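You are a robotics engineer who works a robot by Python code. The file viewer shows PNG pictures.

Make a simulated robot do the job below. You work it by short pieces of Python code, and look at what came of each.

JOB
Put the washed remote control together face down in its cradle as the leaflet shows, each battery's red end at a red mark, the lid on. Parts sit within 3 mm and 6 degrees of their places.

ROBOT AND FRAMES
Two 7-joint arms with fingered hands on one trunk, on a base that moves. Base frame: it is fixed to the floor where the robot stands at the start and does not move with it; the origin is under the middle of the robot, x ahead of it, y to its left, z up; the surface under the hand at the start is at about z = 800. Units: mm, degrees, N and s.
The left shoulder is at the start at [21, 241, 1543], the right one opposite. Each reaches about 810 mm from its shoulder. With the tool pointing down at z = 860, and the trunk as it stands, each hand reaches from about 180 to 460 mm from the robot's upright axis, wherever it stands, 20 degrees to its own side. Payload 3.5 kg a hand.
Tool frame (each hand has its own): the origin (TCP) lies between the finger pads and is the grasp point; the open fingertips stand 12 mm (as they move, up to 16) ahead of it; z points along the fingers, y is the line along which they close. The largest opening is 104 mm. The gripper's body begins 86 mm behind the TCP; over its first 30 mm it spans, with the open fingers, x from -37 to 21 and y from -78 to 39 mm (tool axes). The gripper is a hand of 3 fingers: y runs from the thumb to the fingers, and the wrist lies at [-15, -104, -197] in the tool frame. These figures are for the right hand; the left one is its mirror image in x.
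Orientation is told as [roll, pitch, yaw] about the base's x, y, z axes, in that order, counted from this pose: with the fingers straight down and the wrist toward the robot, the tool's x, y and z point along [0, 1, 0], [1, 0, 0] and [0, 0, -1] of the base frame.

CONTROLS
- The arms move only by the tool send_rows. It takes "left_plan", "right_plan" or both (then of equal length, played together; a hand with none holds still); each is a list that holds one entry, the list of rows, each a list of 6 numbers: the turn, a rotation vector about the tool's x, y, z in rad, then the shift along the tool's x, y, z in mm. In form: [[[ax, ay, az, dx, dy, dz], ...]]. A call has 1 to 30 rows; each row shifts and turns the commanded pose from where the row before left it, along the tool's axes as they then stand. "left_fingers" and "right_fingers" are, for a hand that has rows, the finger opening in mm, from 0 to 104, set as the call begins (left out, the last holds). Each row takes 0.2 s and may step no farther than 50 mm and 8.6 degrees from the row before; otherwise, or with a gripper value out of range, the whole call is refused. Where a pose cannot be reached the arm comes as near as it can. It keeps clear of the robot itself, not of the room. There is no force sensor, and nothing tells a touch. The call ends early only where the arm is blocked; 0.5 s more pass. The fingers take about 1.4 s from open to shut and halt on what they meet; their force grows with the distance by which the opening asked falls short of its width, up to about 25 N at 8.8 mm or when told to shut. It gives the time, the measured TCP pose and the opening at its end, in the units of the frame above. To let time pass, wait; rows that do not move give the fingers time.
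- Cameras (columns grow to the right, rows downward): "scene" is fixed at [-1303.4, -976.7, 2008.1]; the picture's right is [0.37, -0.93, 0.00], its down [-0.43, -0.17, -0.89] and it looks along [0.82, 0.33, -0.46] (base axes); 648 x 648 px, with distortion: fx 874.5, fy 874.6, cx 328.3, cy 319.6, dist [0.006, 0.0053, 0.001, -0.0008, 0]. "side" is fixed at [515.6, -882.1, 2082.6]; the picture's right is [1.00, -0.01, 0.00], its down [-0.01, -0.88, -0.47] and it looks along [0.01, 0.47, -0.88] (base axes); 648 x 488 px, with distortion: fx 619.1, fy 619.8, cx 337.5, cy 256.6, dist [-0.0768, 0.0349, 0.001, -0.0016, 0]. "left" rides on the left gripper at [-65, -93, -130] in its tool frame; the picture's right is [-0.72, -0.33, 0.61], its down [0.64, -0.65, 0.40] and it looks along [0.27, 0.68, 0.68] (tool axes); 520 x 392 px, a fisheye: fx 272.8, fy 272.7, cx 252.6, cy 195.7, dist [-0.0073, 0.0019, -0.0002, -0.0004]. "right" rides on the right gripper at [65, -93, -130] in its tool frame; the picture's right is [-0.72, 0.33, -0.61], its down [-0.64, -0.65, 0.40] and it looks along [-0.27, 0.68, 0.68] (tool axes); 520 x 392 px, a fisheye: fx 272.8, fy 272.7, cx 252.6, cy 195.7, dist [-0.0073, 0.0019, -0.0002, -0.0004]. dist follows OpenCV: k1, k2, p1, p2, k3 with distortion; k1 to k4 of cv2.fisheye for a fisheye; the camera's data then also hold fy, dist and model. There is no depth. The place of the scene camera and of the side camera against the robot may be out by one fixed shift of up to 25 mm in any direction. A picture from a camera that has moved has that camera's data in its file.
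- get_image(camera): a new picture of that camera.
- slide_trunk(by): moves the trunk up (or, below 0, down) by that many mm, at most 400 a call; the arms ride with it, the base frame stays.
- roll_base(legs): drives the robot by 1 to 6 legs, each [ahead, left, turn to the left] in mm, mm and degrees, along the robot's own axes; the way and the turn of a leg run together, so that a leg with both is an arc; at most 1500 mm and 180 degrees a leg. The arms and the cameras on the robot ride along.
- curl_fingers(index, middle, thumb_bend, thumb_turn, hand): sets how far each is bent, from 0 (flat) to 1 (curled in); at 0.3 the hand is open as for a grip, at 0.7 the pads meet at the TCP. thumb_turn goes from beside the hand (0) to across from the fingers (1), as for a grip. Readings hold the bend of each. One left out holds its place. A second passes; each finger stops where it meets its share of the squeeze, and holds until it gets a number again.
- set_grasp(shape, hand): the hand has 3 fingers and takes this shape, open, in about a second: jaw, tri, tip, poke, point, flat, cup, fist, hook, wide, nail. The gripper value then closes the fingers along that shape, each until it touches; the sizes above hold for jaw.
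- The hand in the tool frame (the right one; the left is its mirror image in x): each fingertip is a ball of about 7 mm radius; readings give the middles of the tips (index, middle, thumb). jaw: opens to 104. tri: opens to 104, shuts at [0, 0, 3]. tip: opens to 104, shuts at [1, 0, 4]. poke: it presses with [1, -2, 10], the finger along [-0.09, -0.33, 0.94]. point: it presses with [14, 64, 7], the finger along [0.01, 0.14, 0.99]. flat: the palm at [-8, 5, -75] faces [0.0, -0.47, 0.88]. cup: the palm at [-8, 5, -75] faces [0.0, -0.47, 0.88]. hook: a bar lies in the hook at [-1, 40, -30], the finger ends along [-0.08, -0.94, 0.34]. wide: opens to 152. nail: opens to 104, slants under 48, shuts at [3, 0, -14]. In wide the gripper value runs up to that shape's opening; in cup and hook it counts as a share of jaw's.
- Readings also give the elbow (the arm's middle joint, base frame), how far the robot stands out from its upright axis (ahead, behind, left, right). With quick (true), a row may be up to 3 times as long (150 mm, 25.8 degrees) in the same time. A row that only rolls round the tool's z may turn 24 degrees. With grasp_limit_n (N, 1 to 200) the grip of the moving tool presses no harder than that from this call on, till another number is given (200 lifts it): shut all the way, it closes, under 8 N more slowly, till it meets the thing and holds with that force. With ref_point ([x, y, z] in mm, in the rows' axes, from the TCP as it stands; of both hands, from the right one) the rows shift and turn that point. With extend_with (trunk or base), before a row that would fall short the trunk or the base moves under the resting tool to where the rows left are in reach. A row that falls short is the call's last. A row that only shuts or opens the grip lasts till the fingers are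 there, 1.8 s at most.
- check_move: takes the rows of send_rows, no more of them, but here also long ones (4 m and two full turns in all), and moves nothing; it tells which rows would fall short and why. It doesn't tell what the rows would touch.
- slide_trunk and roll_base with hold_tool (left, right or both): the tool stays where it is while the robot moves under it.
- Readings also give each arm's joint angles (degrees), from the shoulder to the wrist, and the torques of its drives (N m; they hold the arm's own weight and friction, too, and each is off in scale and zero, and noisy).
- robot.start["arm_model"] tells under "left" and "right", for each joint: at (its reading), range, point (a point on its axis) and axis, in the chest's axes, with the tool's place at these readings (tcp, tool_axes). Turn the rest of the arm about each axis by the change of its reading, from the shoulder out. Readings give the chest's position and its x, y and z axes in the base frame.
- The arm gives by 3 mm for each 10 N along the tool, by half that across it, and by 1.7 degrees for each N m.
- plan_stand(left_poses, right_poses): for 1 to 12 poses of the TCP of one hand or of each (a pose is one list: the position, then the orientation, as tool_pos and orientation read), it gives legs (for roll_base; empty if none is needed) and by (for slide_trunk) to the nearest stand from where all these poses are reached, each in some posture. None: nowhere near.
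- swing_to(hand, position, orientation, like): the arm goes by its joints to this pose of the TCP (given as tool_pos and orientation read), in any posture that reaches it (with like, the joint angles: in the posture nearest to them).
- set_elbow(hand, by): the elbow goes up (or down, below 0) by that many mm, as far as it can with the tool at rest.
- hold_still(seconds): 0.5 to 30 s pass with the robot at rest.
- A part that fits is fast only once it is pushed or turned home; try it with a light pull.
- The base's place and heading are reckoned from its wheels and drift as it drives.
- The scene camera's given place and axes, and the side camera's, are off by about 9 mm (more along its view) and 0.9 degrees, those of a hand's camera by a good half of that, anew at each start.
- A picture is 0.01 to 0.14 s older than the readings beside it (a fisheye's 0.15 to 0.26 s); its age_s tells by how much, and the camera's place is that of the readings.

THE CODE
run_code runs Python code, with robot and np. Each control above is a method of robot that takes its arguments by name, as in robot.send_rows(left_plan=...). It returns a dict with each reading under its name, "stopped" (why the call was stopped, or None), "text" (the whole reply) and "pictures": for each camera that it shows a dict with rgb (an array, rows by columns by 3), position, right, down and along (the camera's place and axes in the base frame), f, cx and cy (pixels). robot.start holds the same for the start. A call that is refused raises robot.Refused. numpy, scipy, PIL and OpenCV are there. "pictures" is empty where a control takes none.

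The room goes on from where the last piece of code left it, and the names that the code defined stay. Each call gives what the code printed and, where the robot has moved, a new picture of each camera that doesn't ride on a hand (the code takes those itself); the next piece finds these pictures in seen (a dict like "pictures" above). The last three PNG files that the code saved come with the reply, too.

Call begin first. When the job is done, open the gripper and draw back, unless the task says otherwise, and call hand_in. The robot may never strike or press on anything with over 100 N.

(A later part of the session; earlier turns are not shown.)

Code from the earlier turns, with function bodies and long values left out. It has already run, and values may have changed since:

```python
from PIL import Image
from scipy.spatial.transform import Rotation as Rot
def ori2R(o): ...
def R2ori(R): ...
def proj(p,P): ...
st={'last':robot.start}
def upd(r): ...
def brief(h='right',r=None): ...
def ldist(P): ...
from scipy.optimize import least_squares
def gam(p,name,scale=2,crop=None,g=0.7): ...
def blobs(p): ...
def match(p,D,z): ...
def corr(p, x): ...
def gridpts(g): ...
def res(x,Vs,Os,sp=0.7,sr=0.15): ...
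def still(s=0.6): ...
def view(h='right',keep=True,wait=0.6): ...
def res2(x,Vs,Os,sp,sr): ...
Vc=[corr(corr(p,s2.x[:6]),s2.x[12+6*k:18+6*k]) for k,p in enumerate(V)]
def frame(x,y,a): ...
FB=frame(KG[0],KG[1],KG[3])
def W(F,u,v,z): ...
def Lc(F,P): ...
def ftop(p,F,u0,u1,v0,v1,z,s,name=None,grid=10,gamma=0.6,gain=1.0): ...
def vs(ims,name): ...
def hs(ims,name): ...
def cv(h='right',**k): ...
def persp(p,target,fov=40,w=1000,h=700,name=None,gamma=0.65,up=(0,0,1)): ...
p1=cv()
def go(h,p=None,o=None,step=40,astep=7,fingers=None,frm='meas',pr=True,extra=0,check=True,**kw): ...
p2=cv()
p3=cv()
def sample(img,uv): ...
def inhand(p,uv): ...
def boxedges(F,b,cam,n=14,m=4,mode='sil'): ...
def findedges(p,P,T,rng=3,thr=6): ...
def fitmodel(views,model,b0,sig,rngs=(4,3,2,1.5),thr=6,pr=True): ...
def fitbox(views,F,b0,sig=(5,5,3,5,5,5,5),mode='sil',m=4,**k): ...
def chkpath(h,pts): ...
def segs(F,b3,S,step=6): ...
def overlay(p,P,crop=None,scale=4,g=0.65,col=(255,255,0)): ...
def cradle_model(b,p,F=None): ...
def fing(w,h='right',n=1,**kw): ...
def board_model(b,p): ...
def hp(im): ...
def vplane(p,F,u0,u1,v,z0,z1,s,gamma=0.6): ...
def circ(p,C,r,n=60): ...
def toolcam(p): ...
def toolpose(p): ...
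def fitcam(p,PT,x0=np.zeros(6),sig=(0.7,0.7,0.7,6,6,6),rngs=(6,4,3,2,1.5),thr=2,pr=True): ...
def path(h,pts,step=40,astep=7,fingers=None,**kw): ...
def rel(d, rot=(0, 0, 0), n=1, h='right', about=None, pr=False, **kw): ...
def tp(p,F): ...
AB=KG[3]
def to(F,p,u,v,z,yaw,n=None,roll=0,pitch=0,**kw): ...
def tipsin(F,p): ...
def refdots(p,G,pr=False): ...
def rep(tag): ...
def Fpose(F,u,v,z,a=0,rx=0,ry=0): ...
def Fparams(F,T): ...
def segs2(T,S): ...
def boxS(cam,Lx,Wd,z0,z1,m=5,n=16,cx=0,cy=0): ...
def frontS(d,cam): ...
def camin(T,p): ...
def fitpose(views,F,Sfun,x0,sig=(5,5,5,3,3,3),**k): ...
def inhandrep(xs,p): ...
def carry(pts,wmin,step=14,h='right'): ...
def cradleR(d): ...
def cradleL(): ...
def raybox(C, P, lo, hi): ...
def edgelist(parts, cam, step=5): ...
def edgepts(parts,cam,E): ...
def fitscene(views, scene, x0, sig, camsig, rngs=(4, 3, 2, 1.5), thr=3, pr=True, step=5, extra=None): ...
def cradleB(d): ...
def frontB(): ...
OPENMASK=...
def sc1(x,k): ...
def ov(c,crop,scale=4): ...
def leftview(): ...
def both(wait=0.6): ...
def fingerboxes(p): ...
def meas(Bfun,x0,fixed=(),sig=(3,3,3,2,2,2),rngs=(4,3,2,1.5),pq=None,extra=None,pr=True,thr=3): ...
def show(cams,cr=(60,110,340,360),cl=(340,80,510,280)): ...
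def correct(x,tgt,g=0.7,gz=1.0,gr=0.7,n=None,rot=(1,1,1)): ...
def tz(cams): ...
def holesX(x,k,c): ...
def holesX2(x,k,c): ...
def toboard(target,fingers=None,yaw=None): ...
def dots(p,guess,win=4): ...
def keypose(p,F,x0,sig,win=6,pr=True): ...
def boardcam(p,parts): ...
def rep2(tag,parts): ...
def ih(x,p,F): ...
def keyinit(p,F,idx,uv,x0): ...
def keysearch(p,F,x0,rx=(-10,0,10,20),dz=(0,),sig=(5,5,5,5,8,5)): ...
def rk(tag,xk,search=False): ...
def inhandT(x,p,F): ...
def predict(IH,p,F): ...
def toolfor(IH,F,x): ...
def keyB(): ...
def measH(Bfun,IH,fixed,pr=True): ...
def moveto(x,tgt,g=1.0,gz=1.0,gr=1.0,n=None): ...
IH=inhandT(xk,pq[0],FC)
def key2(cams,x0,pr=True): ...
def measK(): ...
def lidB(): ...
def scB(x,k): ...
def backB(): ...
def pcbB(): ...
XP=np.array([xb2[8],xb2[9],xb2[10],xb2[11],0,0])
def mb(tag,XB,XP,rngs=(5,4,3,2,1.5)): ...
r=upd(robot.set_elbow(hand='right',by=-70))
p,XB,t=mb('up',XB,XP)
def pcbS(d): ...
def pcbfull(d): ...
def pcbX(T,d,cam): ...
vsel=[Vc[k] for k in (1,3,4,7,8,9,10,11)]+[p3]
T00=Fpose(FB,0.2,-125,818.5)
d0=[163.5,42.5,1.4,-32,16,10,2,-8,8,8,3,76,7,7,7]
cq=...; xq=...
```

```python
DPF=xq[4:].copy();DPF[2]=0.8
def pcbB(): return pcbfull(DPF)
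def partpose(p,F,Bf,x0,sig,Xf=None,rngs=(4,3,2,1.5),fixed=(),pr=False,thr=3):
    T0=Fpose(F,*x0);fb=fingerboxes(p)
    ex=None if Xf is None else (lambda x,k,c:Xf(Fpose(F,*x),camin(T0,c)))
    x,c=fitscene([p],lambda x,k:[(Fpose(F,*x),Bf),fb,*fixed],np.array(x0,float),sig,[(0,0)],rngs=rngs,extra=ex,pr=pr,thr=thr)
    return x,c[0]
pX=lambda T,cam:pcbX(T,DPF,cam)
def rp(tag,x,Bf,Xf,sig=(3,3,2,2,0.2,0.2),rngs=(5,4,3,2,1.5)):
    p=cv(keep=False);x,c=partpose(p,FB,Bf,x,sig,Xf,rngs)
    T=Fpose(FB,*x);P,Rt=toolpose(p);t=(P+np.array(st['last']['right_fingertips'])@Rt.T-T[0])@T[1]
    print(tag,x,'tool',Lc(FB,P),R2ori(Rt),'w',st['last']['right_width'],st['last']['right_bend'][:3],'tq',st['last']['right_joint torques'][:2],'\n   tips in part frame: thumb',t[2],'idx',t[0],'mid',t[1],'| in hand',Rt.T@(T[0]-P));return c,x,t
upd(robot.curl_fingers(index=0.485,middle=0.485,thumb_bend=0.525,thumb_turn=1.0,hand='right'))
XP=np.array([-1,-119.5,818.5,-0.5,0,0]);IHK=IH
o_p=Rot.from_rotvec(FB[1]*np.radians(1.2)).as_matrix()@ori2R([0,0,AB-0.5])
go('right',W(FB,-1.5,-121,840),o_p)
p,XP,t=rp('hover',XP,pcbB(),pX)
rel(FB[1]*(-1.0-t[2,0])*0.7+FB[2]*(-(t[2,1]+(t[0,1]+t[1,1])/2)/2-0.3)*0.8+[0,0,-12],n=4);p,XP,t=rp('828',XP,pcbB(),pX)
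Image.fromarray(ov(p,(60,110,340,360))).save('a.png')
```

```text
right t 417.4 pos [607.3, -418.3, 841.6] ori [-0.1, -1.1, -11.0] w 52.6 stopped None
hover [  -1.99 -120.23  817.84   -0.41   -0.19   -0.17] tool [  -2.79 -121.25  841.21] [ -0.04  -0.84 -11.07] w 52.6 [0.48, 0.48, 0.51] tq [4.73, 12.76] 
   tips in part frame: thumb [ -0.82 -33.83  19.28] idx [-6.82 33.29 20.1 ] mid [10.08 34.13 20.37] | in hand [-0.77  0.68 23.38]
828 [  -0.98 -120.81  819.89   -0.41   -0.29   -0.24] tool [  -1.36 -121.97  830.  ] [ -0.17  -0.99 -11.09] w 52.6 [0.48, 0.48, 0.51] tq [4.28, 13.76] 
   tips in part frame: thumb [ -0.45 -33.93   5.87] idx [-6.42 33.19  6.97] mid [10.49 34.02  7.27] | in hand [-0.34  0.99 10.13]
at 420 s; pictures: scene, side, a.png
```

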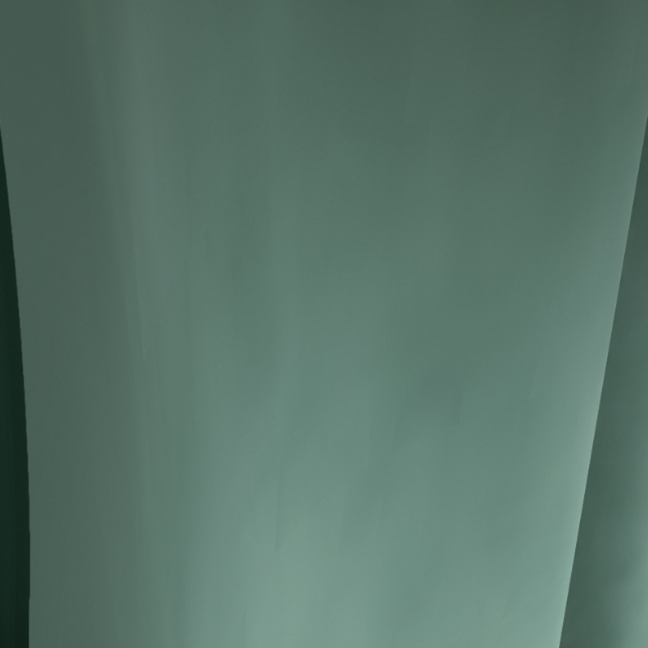

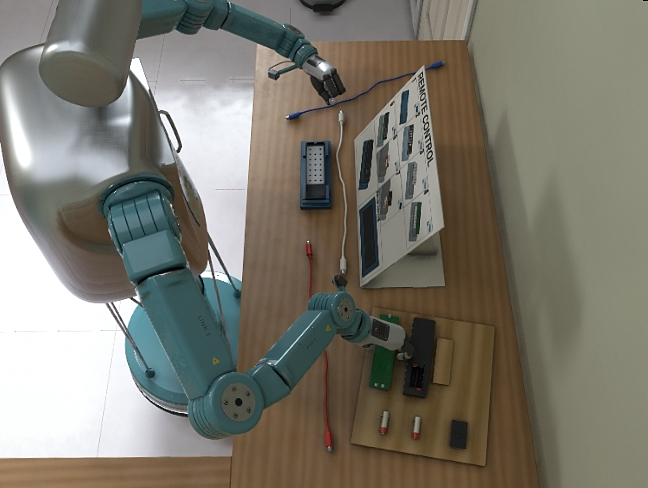

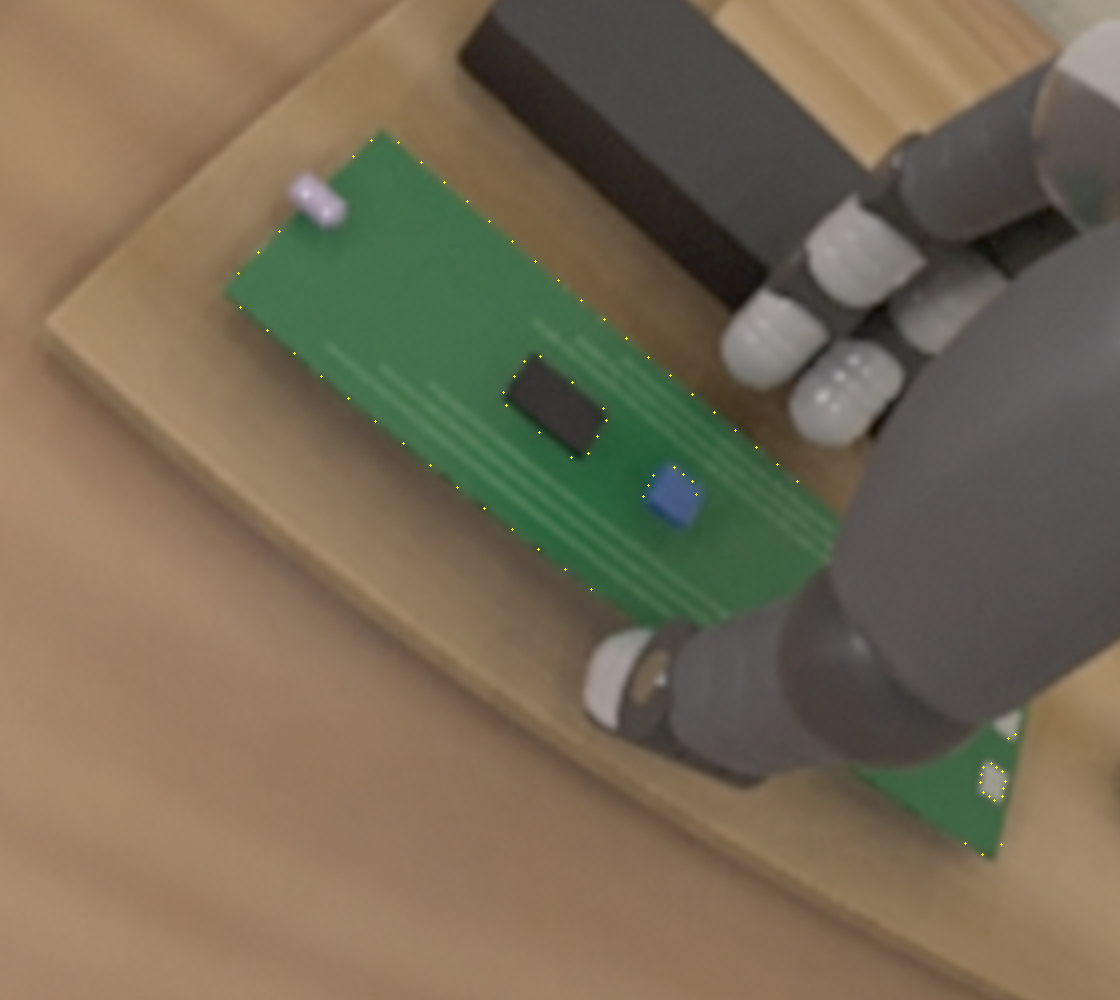

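```python
rel([0,0,-7.3],n=4);p,XP,t=rp('down',XP,pcbB(),pX)
hz=toolpose(p)[0][2]-XP[2]
if hz>2.5:
    rel([0,0,1.9-hz]);p,XP,t=rp('down',XP,pcbB(),pX)
print(st['last']['right_fingertips'])
```

```text
down [  -0.91 -120.21  818.4    -0.42   -0.39   -0.25] tool [  -1.06 -120.64  823.54] [ -0.15  -1.26 -11.07] w 52.6 [0.48, 0.47, 0.51] tq [3.38, 12.1] 
   tips in part frame: thumb [ -0.23 -33.15   0.69] idx [-6.23 33.95  2.23] mid [12.08 36.73  0.98] | in hand [-0.13  0.32  5.14]
down [  -1.45 -121.12  817.96   -0.23   -0.45   -0.24] tool [  -1.5  -119.8   822.93] [ -0.18  -1.94 -10.97] w 52.4 [0.48, 0.48, 0.51] tq [2.38, 10.92] 
   tips in part frame: thumb [ -0.19 -31.34   0.12] idx [-6.09 35.74  2.52] mid [12.92 36.86  2.45] | in hand [-0.05 -1.49  4.92]
[[6.2, 34.3, 3.9], [-12.8, 35.5, 4.0], [0.0, -32.8, 3.5]]
at 422 s; pictures: scene, side
```

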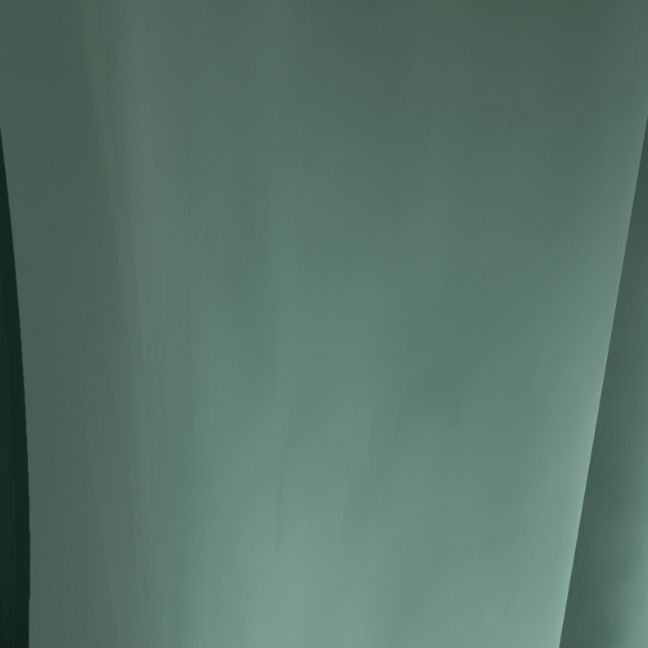

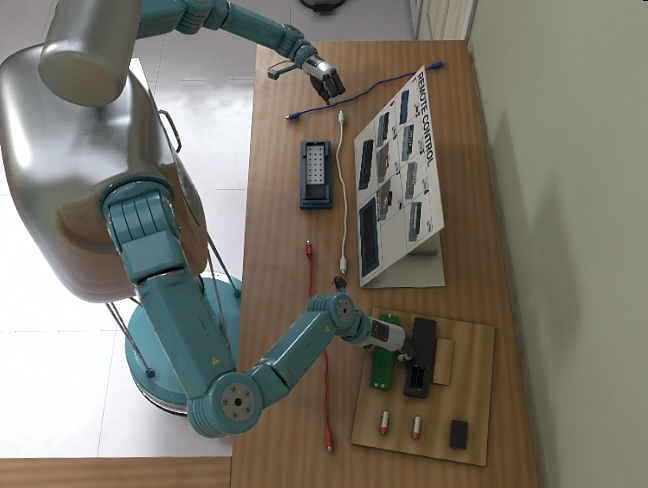

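```python
pblock=p
rel([0,0,7],n=3);p,XP,t=rp('up',XP,pcbB(),pX)
xb,c=partpose(p,FB,backB(),XB,(3,3,0.3,2,0.1,0.1));print(xb)
hs([overlay(pblock,np.zeros((1,3)),(200,110,330,260),5),overlay(p,np.zeros((1,3)),(200,110,330,260),5)],'a.png')
```

```text
up [  -0.94 -120.18  819.03   -0.45   -0.44   -0.24] tool [  -0.65 -120.77  825.59] [ -0.05  -0.82 -11.05] w 52.0 [0.48, 0.48, 0.51] tq [4.46, 13.41] 
   tips in part frame: thumb [ -0.56 -31.57   3.38] idx [-5.82 33.76  3.43] mid [11.78 35.63  3.12] | in hand [0.3  0.49 6.57]
[  1.26 -41.1  810.93  -2.12  -0.01   0.01]
at 424 s; pictures: scene, side, a.png
```

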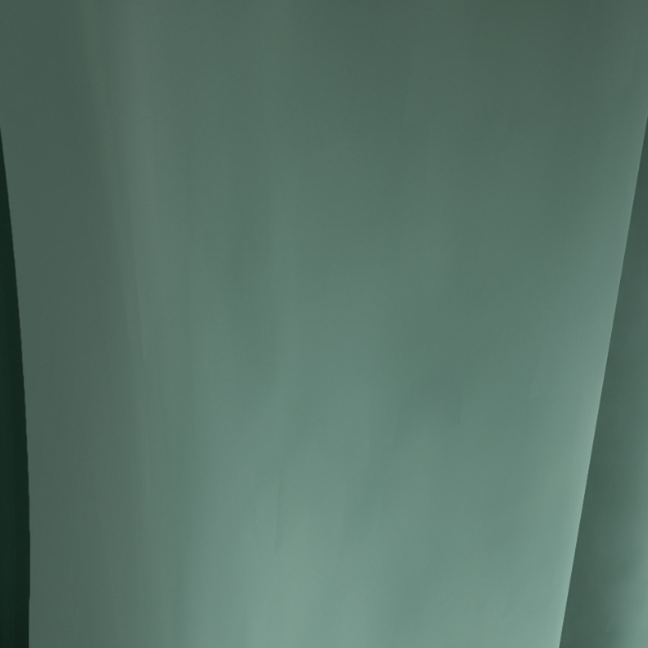

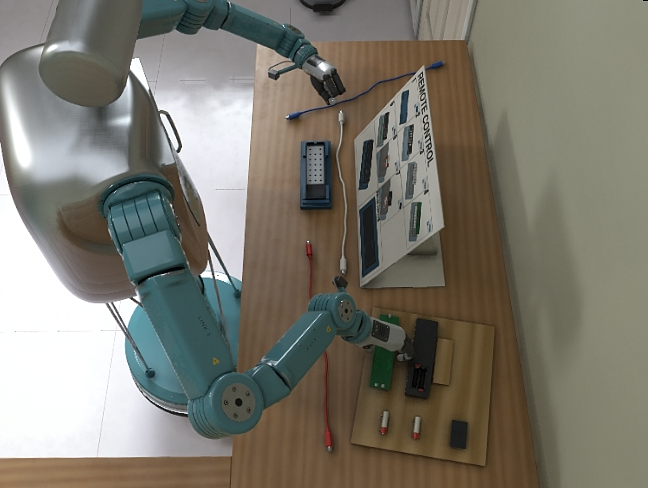

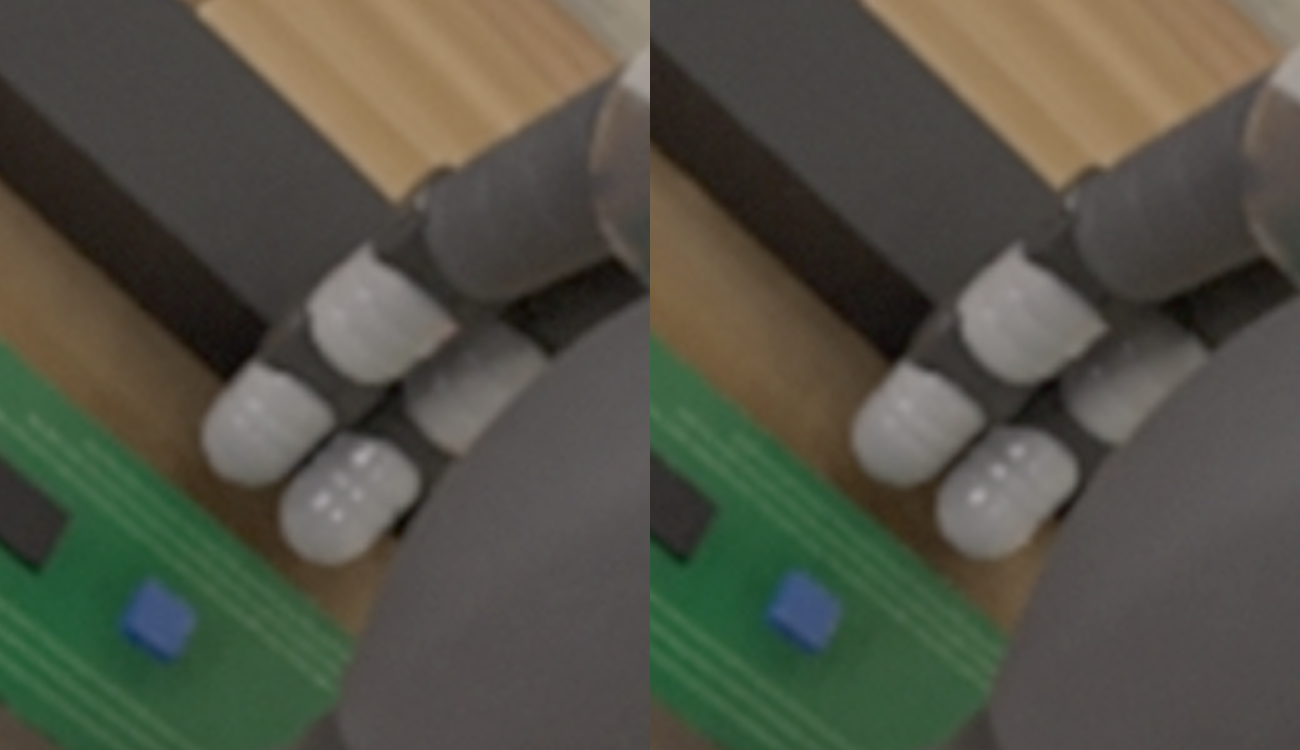

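```python
XB=xb.copy()
upd(robot.curl_fingers(index=0.508,middle=0.508,thumb_bend=0.54,hand='right'))
p,XP,t=rp('narrow',XP,pcbB(),pX)
hz=toolpose(p)[0][2]-XP[2]
rel(FB[2]*np.clip(30.3-(t[0,1]+t[1,1])/2,-1,1)*0.7+[0,0,3.0-hz],n=2);p,XP,t=rp('down',XP,pcbB(),pX)
hz=toolpose(p)[0][2]-XP[2]
if hz>2.4:
    rel([0,0,max(2.0-hz,-1.3)]);p,XP,t=rp('down',XP,pcbB(),pX)
```

```text
narrow [  -0.9  -120.25  818.99   -0.43   -0.44   -0.24] tool [  -0.66 -120.78  825.48] [ -0.05  -0.82 -11.05] w 48.2 [0.5, 0.5, 0.51] tq [4.21, 13.1] 
   tips in part frame: thumb [ -0.01 -29.31   2.95] idx [-5.66 32.51  3.43] mid [11.04 32.47  3.47] | in hand [0.25 0.44 6.49]
down [  -1.96 -120.34  818.41   -0.43   -0.42   -0.21] tool [  -1.74 -120.85  821.46] [ -0.04  -0.99 -11.03] w 48.2 [0.5, 0.5, 0.51] tq [4.3, 13.06] 
   tips in part frame: thumb [ -0.02 -29.25  -0.56] idx [-5.71 32.56  0.08] mid [10.99 32.53  0.13] | in hand [0.23 0.45 3.06]
down [  -1.38 -120.77  817.01   -0.44   -0.5    -0.33] tool [  -0.58 -122.18  818.96] [ -0.14  -0.8  -10.99] w 46.7 [0.5, 0.5, 0.53] tq [4.14, 12.19] 
   tips in part frame: thumb [ -1.02 -29.14  -1.89] idx [-5.15 31.67 -1.09] mid [11.55 31.64 -1.04] | in hand [0.82 1.37 1.97]
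at 428 s; pictures: scene, side
```

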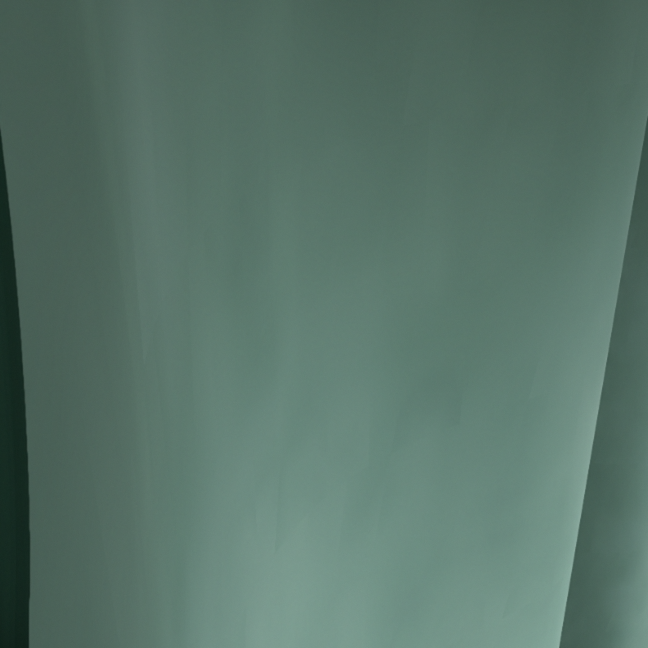

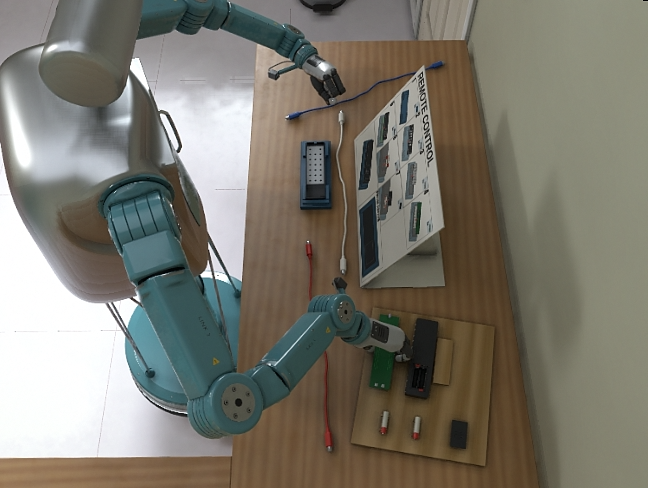

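```python
upd(robot.curl_fingers(index=0.553,middle=0.553,thumb_bend=0.573,hand='right'))
for i in range(2):
    p,XP,t=rp('closed',XP,pcbB(),pX,sig=(3,3,2,3,3,2))
    if abs(XP[4])>4: break
    still(1)
Image.fromarray(ov(p,(60,110,340,360))).save('a.png')
```

```text
closed [  -2.14 -120.29  819.95   -0.7    -3.87   -2.11] tool [  -0.57 -122.14  818.89] [ -0.14  -0.82 -11.  ] w 36.6 [0.55, 0.56, 0.56] tq [4.03, 12.55] 
   tips in part frame: thumb [  1.42 -26.84  -6.11] idx [-4.56 25.65 -2.8 ] mid [12.39 24.29 -1.59] | in hand [ 1.58  1.85 -1.04]
closed [  -3.9  -122.92  822.94   -0.01   -7.29   -1.2 ] tool [  -0.7  -122.33  818.92] [ -0.12  -0.8  -11.01] w 37.3 [0.55, 0.56, 0.56] tq [4.55, 13.55] 
   tips in part frame: thumb [  2.84 -23.03 -10.33] idx [-2.61 28.64 -4.  ] mid [14.31 26.98 -2.63] | in hand [ 3.19 -0.57 -4.03]
at 432 s; pictures: scene, side, a.png
```

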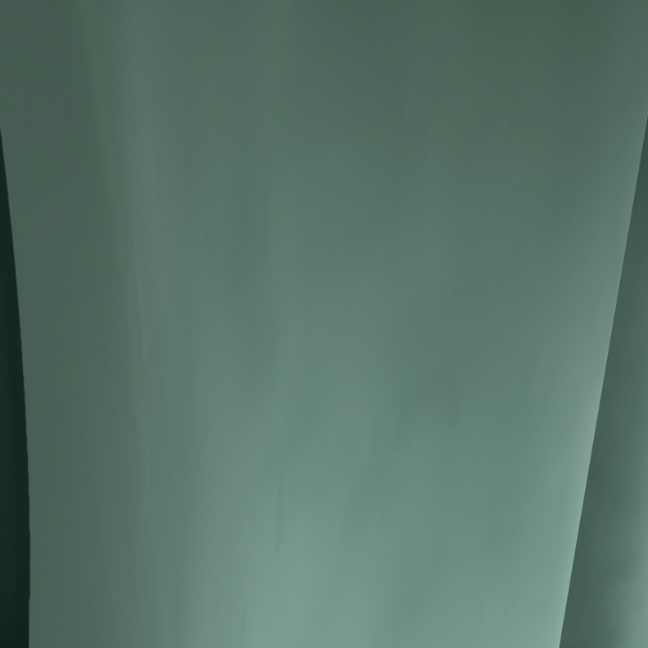

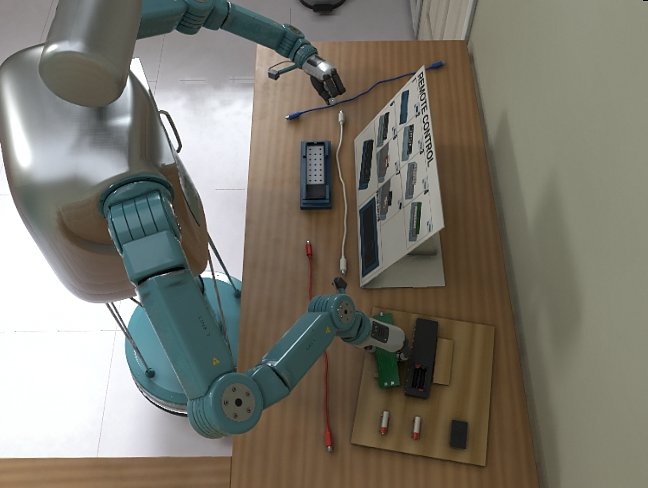

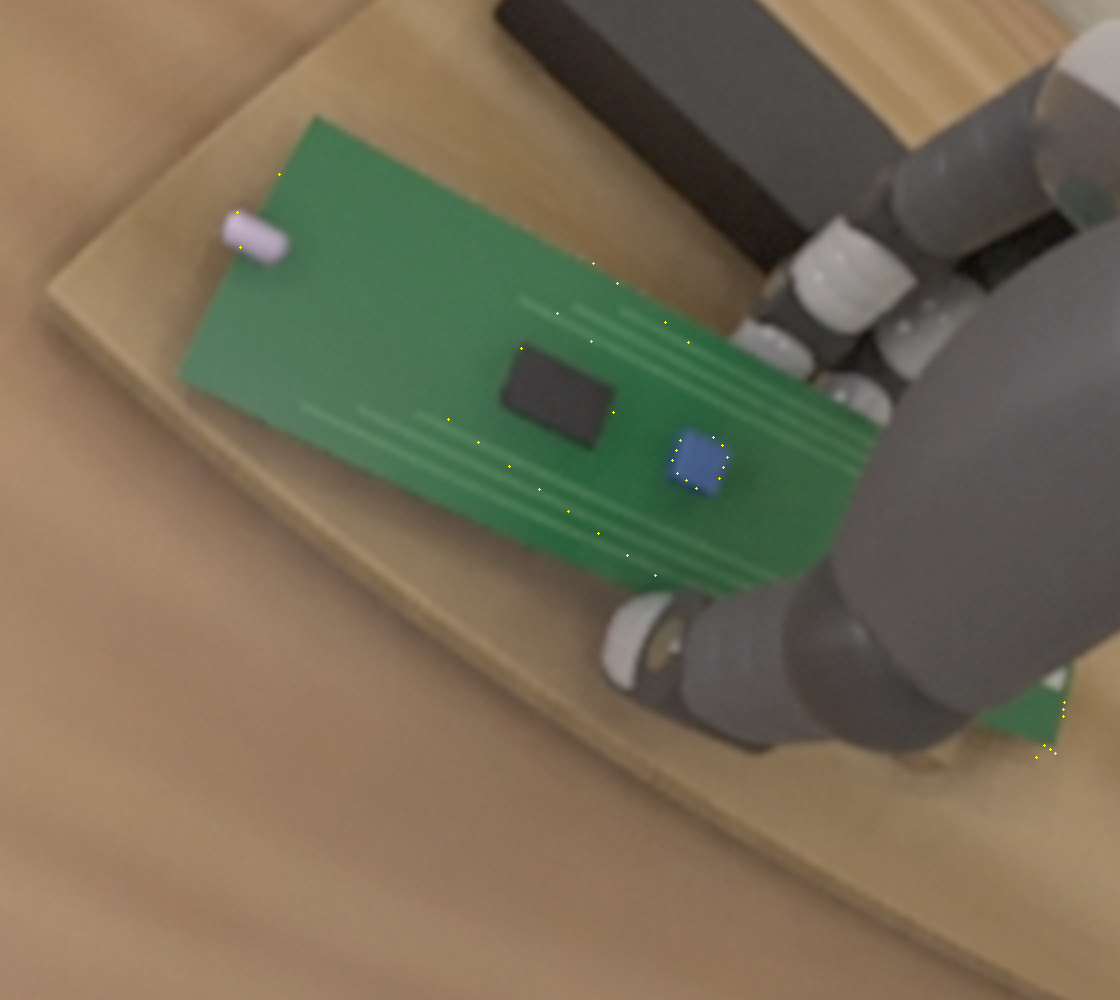

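```python
def initpose(p,F,Pl,uv,x0):
    Pl=np.array(Pl,float);uv=np.array(uv,float)
    def f(x): T=Fpose(F,*x);return (proj(p,T[0]+Pl@T[1].T)-uv).ravel()
    s=least_squares(f,x0);print('init',s.x,np.abs(s.fun).max());return s.x
def ovpx(pts,crop=(60,110),sc=4): return (np.array(pts,float)+0.5)/sc-0.5+np.array(crop)
XP=initpose(p,FB,[(-81.8,21.3,0),(-81.8,-21.3,0),(81.8,-21.3,0),(-32,0,1.6),(-8.9,0,3)],ovpx([(316,115),(180,376),(1056,744),(558,395),(700,459)]),[0,-120,825,10,10,0])
p,XP,t=rp('now',XP,pcbB(),pX,sig=(3,3,3,3,4,3))
Image.fromarray(ov(p,(60,110,340,360))).save('a.png')
```

```text
init [  -3.9  -118.83  820.36   13.44   15.17   -2.86] 0.6150555483848734
now [  -3.9  -119.31  823.59   13.27   15.14   -4.29] tool [  -0.6  -121.97  819.48] [ -0.13  -0.82 -11.02] w 35.9 [0.55, 0.56, 0.59] tq [4.31, 13.19] 
   tips in part frame: thumb [ -4.21 -28.13   0.5 ] idx [  2.8   21.6  -14.09] mid [ 18.99  16.65 -12.02] | in hand [ 3.31  2.68 -4.08]
at 433 s; pictures: scene, side, a.png
```

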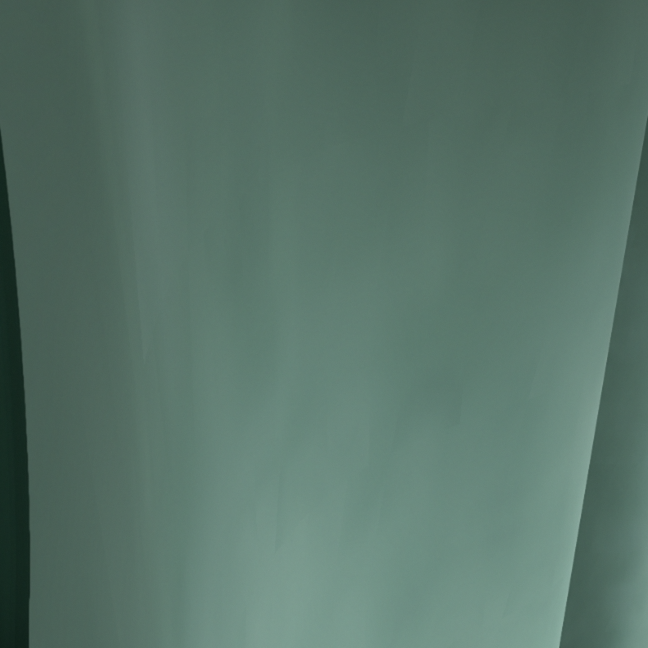

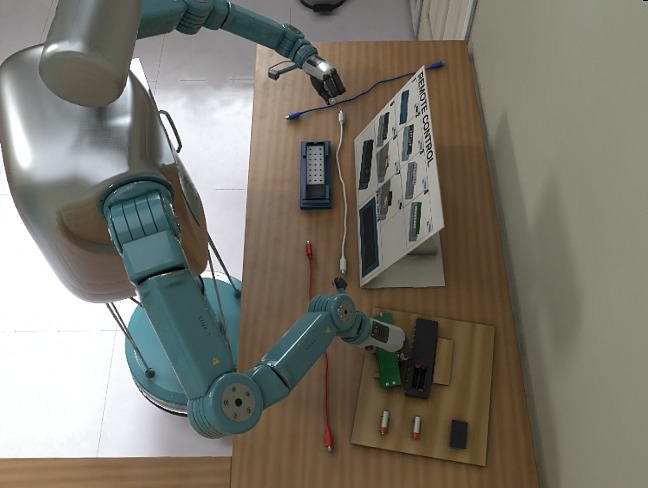

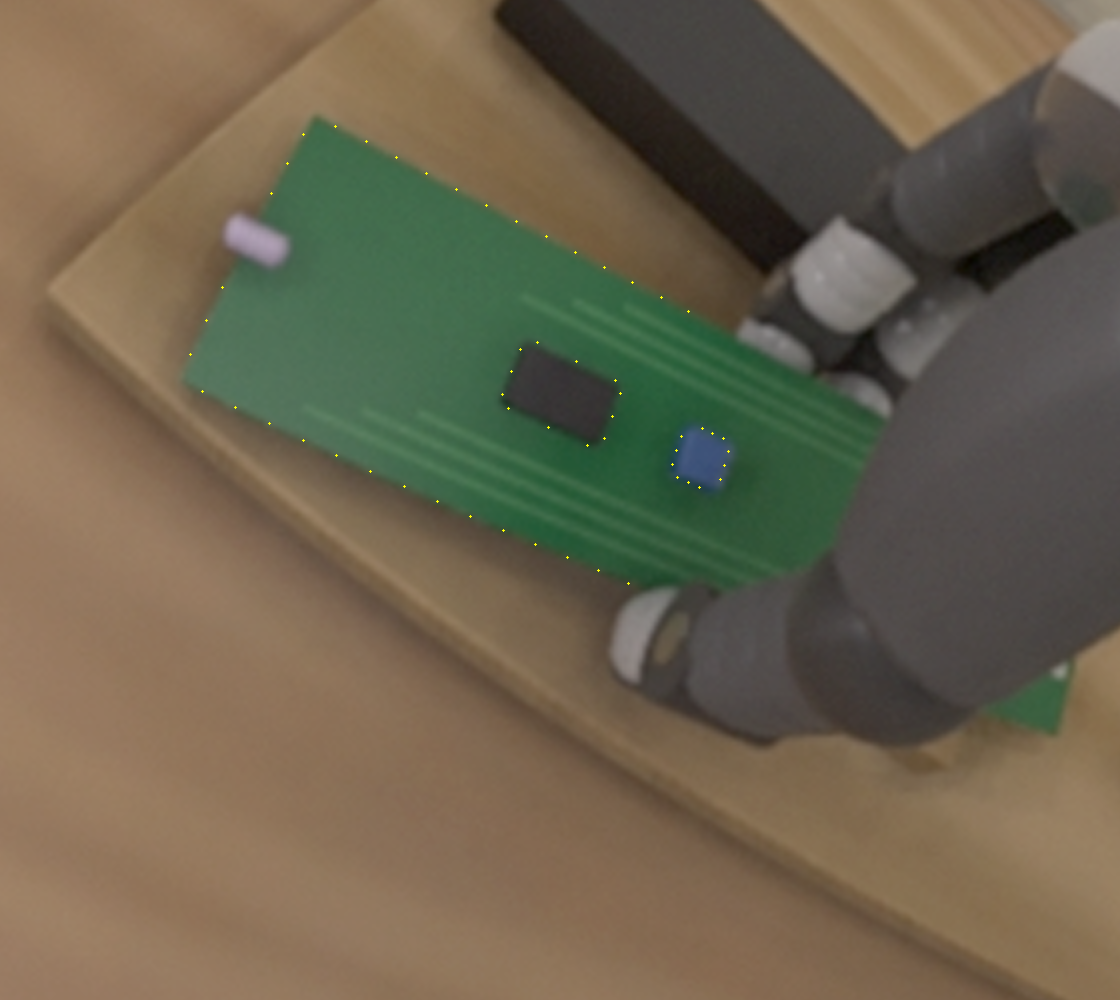

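```python
def searchpose(p,F,Bf,cands,sig,Xf=None,thr=3):
    best=None
    for x0 in cands:
        try: x,c=partpose(p,F,Bf,x0,sig,Xf,rngs=(8,6,4,3,2,1.5),thr=thr)
        except Exception as e: continue
        T=Fpose(F,*x);parts=[(T,Bf)];E=edgelist(parts+[fingerboxes(p)],p['position']);P,D=edgepts(parts+[fingerboxes(p)],p['position'],E)
        e,n,ok=findedges(p,P,D,1.5,8);d=np.abs(((proj(p,P)-e)*n).sum(1));sc=(ok&(d<0.6)).sum()
        if best is None or sc>best[0]:best=(sc,x)
    print('search',best);return best[1]
upd(robot.curl_fingers(index=0.52,middle=0.51,hand='right'))
p=cv(keep=False);ims=[overlay(p,np.zeros((1,3)),(60,110,340,360),2)]
upd(robot.curl_fingers(index=0.495,middle=0.475,hand='right'))
p=cv(keep=False);ims.append(overlay(p,np.zeros((1,3)),(60,110,340,360),2));hs(ims,'a.png')
XP=searchpose(p,FB,pcbB(),[[-3,v,z,a,r_,0] for v in (-120,-116) for a in (7,13) for z,r_ in ((818.5,0),(821,8))],(4,4,3,4,5,3),pX)
print(tipsin(FB,p))
```

```text
search (np.int64(11), array([  -2.87, -115.79,  820.11,   14.15,   -5.12,   -1.28]))
[[  -5.97  -88.75  814.55]
 [  10.26  -85.11  815.35]
 [  -0.11 -147.12  815.53]]
at 436 s; pictures: scene, side, a.png
```

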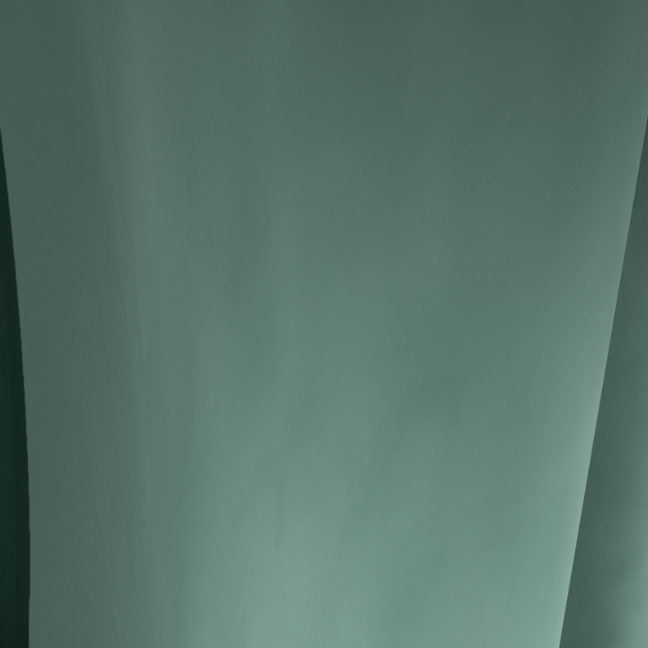

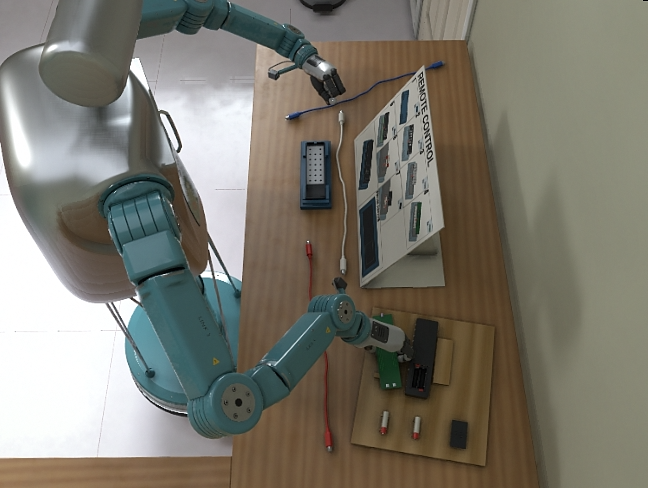

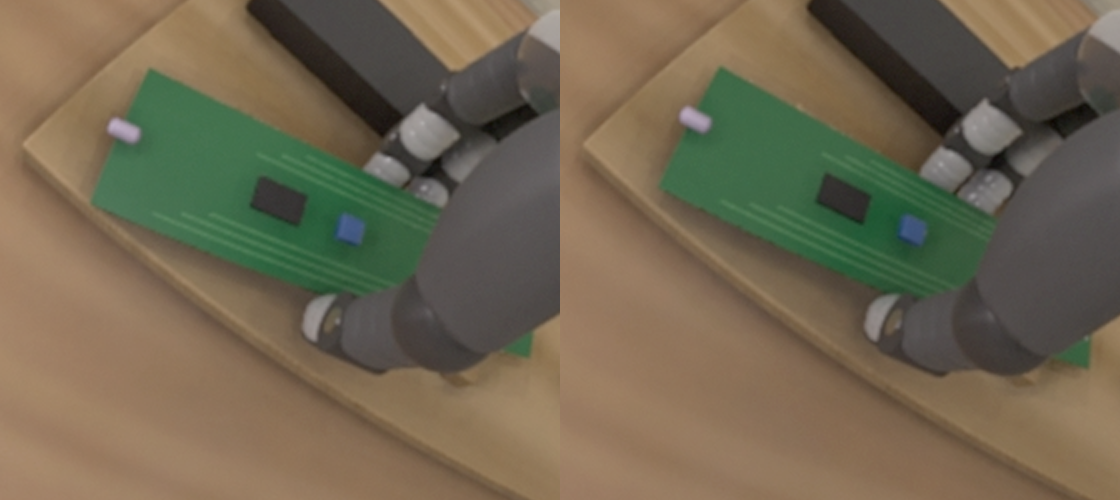

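```python
import inspect
p=cv('right')
print(p.keys())
from PIL import Image
Image.fromarray(p['rgb']).resize((1040,784),Image.LANCZOS).save('r.png')
print(st['last'].keys())
print(st['last']['text'])
```

```text
dict_keys(['position', 'right', 'down', 'along', 'f', 'cx', 'cy', 'fy', 'dist', 'model', 'age_s', 'rgb', 'tool', 'hand', 'q', 'chest'])
dict_keys(['stopped', 'text', 'time', 'left_tool_pos', 'left_orientation', 'left_width', 'left_shape', 'left_bend', 'left_fingertips', 'left_joint angles', 'left_joint torques', 'left_elbow', 'right_tool_pos', 'right_orientation', 'right_width', 'right_shape', 'right_bend', 'right_fingertips', 'right_joint angles', 'right_joint torques', 'right_elbow', 'trunk travel left (down, up)', 'robot x, y, heading', 'stands out', 'chest position', 'chest axes', 'pictures'])
time: 437.0
left_tool_pos: [529.0, 205.3, 881.3]
left_orientation: [0.1, -48.1, -48.3]
left_width: 0.2
left_shape: fist
left_bend: [1.0, 1.0, 0.86, 0.85]
left_fingertips: [[-5.2, -5.2, -58.1], [9.5, -7.5, -58.0], [-20.0, 17.6, -20.1]]
left_joint angles: [64.2, 36.6, -97.4, 46.7, 15.1, 61.4, 50.8]
left_joint torques: [11.91, 2.6, 4.23, 0.31, 0.7, 0.54, 0.04]
left_elbow: [179.6, 313.4, 1098.8]
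right_tool_pos: [608.2, -421.6, 819.8]
right_orientation: [0.0, -0.9, -11.1]
right_width: 44.1
right_shape: fingers
right_bend: [0.49, 0.47, 0.56, 1.0]
right_fingertips: [[5.6, 33.3, 4.7], [-10.6, 37.1, 4.0], [-0.8, -25.0, 2.9]]
right_joint angles: [4.3, 70.1, -30.7, 113.0, 17.0, -60.8, 83.8]
right_joint torques: [4.28, 13.4, 3.41, 1.42, -0.64, 0.16, 0.02]
right_elbow: [333.8, -612.7, 1118.9]
trunk travel left (down, up): [-335.0, 419.0]
robot x, y, heading: [72.2, -161.3, 21.6]
stands out: [579.0, 240.0, 460.0, 593.0]
chest position: [103.7, -145.9, 1241.4]
chest axes: [[0.9251, 0.3662, -0.1006], [-0.3681, 0.9298, 0.0], [0.0936, 0.037, 0.9949]]
at 437 s; pictures: scene, side, r.png
```

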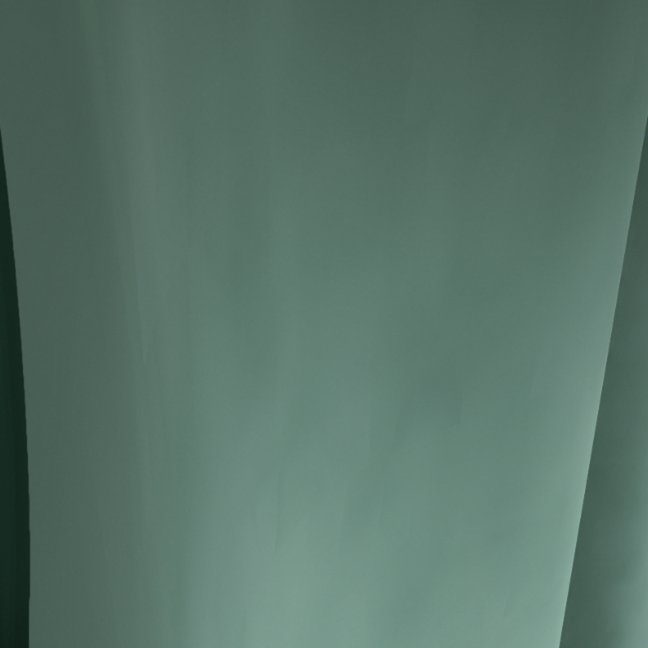

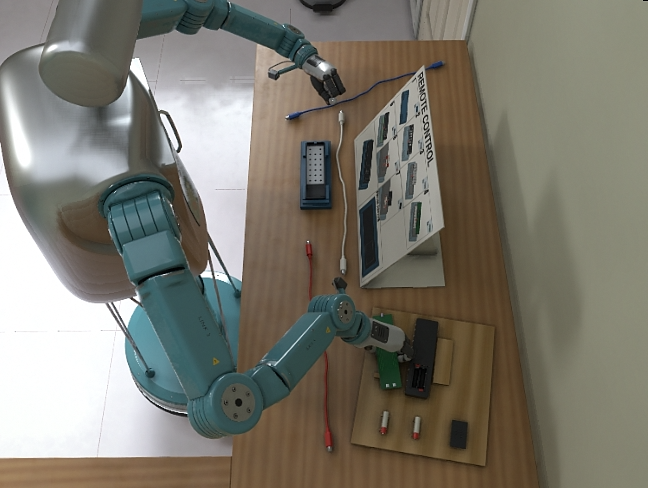

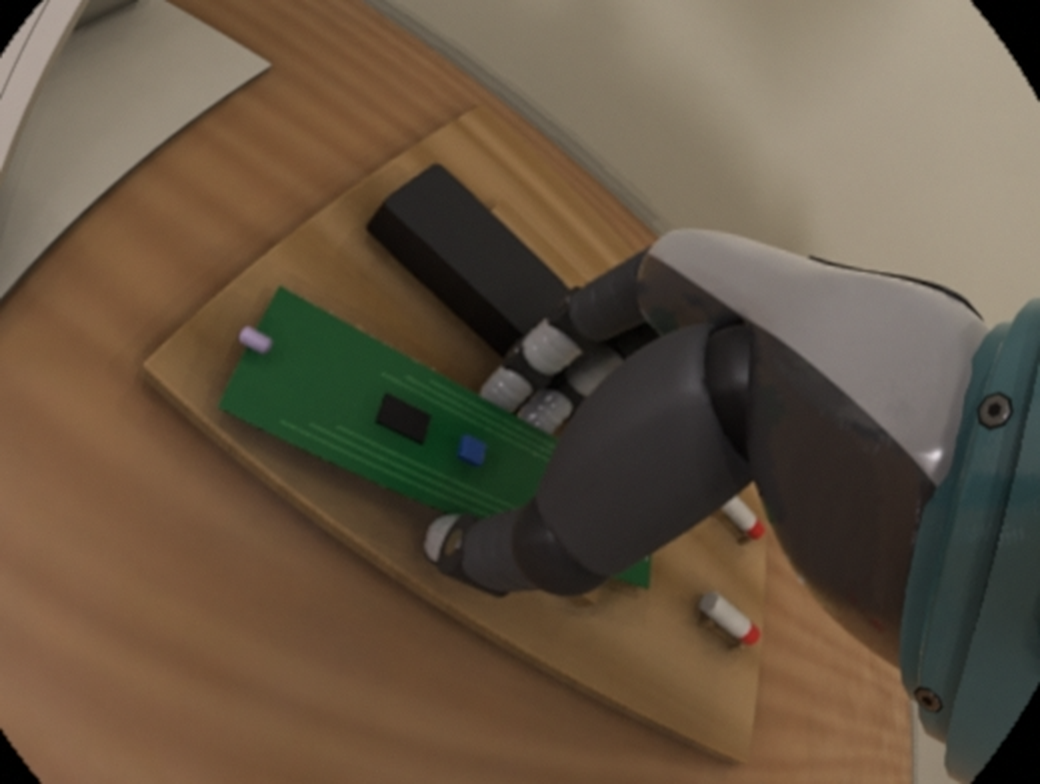

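```python
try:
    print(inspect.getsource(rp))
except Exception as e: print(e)
print(pcbB())
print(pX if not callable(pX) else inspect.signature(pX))
print(XP, XB)
import dis
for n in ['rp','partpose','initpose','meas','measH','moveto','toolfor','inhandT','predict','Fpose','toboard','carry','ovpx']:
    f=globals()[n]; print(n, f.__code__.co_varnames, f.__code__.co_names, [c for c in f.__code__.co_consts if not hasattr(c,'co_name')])
```

```text
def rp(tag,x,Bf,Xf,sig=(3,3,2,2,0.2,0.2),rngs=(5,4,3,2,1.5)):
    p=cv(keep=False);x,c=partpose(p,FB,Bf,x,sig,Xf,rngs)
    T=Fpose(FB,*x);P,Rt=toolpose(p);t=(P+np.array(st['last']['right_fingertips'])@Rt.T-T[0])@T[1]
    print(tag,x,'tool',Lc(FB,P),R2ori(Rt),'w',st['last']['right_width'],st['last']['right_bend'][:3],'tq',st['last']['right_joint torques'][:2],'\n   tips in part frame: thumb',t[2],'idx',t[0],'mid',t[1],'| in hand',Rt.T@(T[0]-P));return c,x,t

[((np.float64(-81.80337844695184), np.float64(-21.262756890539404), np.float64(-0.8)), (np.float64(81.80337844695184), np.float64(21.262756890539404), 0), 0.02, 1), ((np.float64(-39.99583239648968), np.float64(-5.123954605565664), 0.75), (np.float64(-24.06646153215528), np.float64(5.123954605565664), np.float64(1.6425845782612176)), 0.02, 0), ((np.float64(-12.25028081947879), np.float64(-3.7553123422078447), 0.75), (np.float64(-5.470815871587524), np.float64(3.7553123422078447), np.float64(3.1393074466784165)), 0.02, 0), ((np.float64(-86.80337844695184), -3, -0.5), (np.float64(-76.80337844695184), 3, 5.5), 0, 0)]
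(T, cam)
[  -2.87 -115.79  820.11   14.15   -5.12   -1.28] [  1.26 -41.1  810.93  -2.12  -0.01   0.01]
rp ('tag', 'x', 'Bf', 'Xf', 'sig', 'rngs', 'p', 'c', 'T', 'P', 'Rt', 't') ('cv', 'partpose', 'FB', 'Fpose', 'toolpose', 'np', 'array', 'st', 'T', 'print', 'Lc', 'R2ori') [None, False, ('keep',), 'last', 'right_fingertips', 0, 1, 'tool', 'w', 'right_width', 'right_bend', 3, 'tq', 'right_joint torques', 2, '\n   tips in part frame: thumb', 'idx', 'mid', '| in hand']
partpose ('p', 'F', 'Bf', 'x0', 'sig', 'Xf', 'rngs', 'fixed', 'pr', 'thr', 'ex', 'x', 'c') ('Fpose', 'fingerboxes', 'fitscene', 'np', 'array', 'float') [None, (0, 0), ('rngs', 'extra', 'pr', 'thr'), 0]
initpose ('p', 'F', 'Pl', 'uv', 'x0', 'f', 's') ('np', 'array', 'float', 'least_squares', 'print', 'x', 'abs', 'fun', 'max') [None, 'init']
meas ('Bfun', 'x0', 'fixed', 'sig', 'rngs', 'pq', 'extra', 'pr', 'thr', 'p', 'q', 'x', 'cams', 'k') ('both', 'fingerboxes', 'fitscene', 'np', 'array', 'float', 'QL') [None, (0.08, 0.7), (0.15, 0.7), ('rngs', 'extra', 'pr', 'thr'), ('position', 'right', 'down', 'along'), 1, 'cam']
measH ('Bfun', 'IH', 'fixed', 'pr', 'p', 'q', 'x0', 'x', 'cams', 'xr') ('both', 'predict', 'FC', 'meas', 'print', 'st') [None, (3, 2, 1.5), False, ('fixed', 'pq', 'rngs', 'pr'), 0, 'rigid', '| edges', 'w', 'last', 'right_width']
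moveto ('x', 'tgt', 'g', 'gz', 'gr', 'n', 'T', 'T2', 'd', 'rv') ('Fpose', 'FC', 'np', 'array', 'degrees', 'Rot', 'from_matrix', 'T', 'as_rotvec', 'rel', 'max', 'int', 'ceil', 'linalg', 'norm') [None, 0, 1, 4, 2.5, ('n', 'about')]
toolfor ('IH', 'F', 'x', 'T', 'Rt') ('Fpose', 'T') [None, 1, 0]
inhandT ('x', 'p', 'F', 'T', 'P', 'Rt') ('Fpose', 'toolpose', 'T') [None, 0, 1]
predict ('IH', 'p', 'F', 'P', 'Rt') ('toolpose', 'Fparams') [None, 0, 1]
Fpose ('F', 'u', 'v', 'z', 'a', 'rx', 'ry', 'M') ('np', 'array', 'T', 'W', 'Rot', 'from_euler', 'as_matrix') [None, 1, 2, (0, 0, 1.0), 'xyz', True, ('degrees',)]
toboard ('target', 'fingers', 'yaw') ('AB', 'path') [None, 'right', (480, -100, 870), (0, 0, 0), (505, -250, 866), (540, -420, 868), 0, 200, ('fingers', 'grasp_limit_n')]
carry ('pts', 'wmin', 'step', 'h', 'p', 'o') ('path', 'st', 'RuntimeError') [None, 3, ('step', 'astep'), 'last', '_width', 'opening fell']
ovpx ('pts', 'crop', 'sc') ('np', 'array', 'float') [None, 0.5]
at 437 s; pictures: none, as the robot has not moved
```

```python
L,Wd=81.8,21.26
x=initpose(p,FB,[(-L,Wd,0),(-L,-Wd,0),(L,-Wd,0)],[(140,144),(110,204),(324.5,293.5)],[-3,-118,818.5,12,0,0])
x,c=partpose(p,FB,pcbB(),x,(2,2,2,2,2,2),pX,(3,2,1.5),pr=True)
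XP=x
print(tipsin(FB,p))
Image.fromarray(ov(c,(60,110,340,360))).save('a.png')
ftop(p,FB,-110,110,-170,-10,818.5,5,'b.png')
```

```text
init [  -1.78 -116.16  817.03   14.53    3.65   -1.16] 2.702904566831421e-11
fit [  -2.33 -118.04  819.83   13.96    2.55   -1.48] sd [0.09 0.25 0.34 0.33 0.43 0.54] n 52 med 0.15
[[  -5.96  -88.74  814.56]
 [  10.27  -85.1   815.36]
 [  -0.1  -147.12  815.53]]
at 437 s; pictures: a.png, b.png
```

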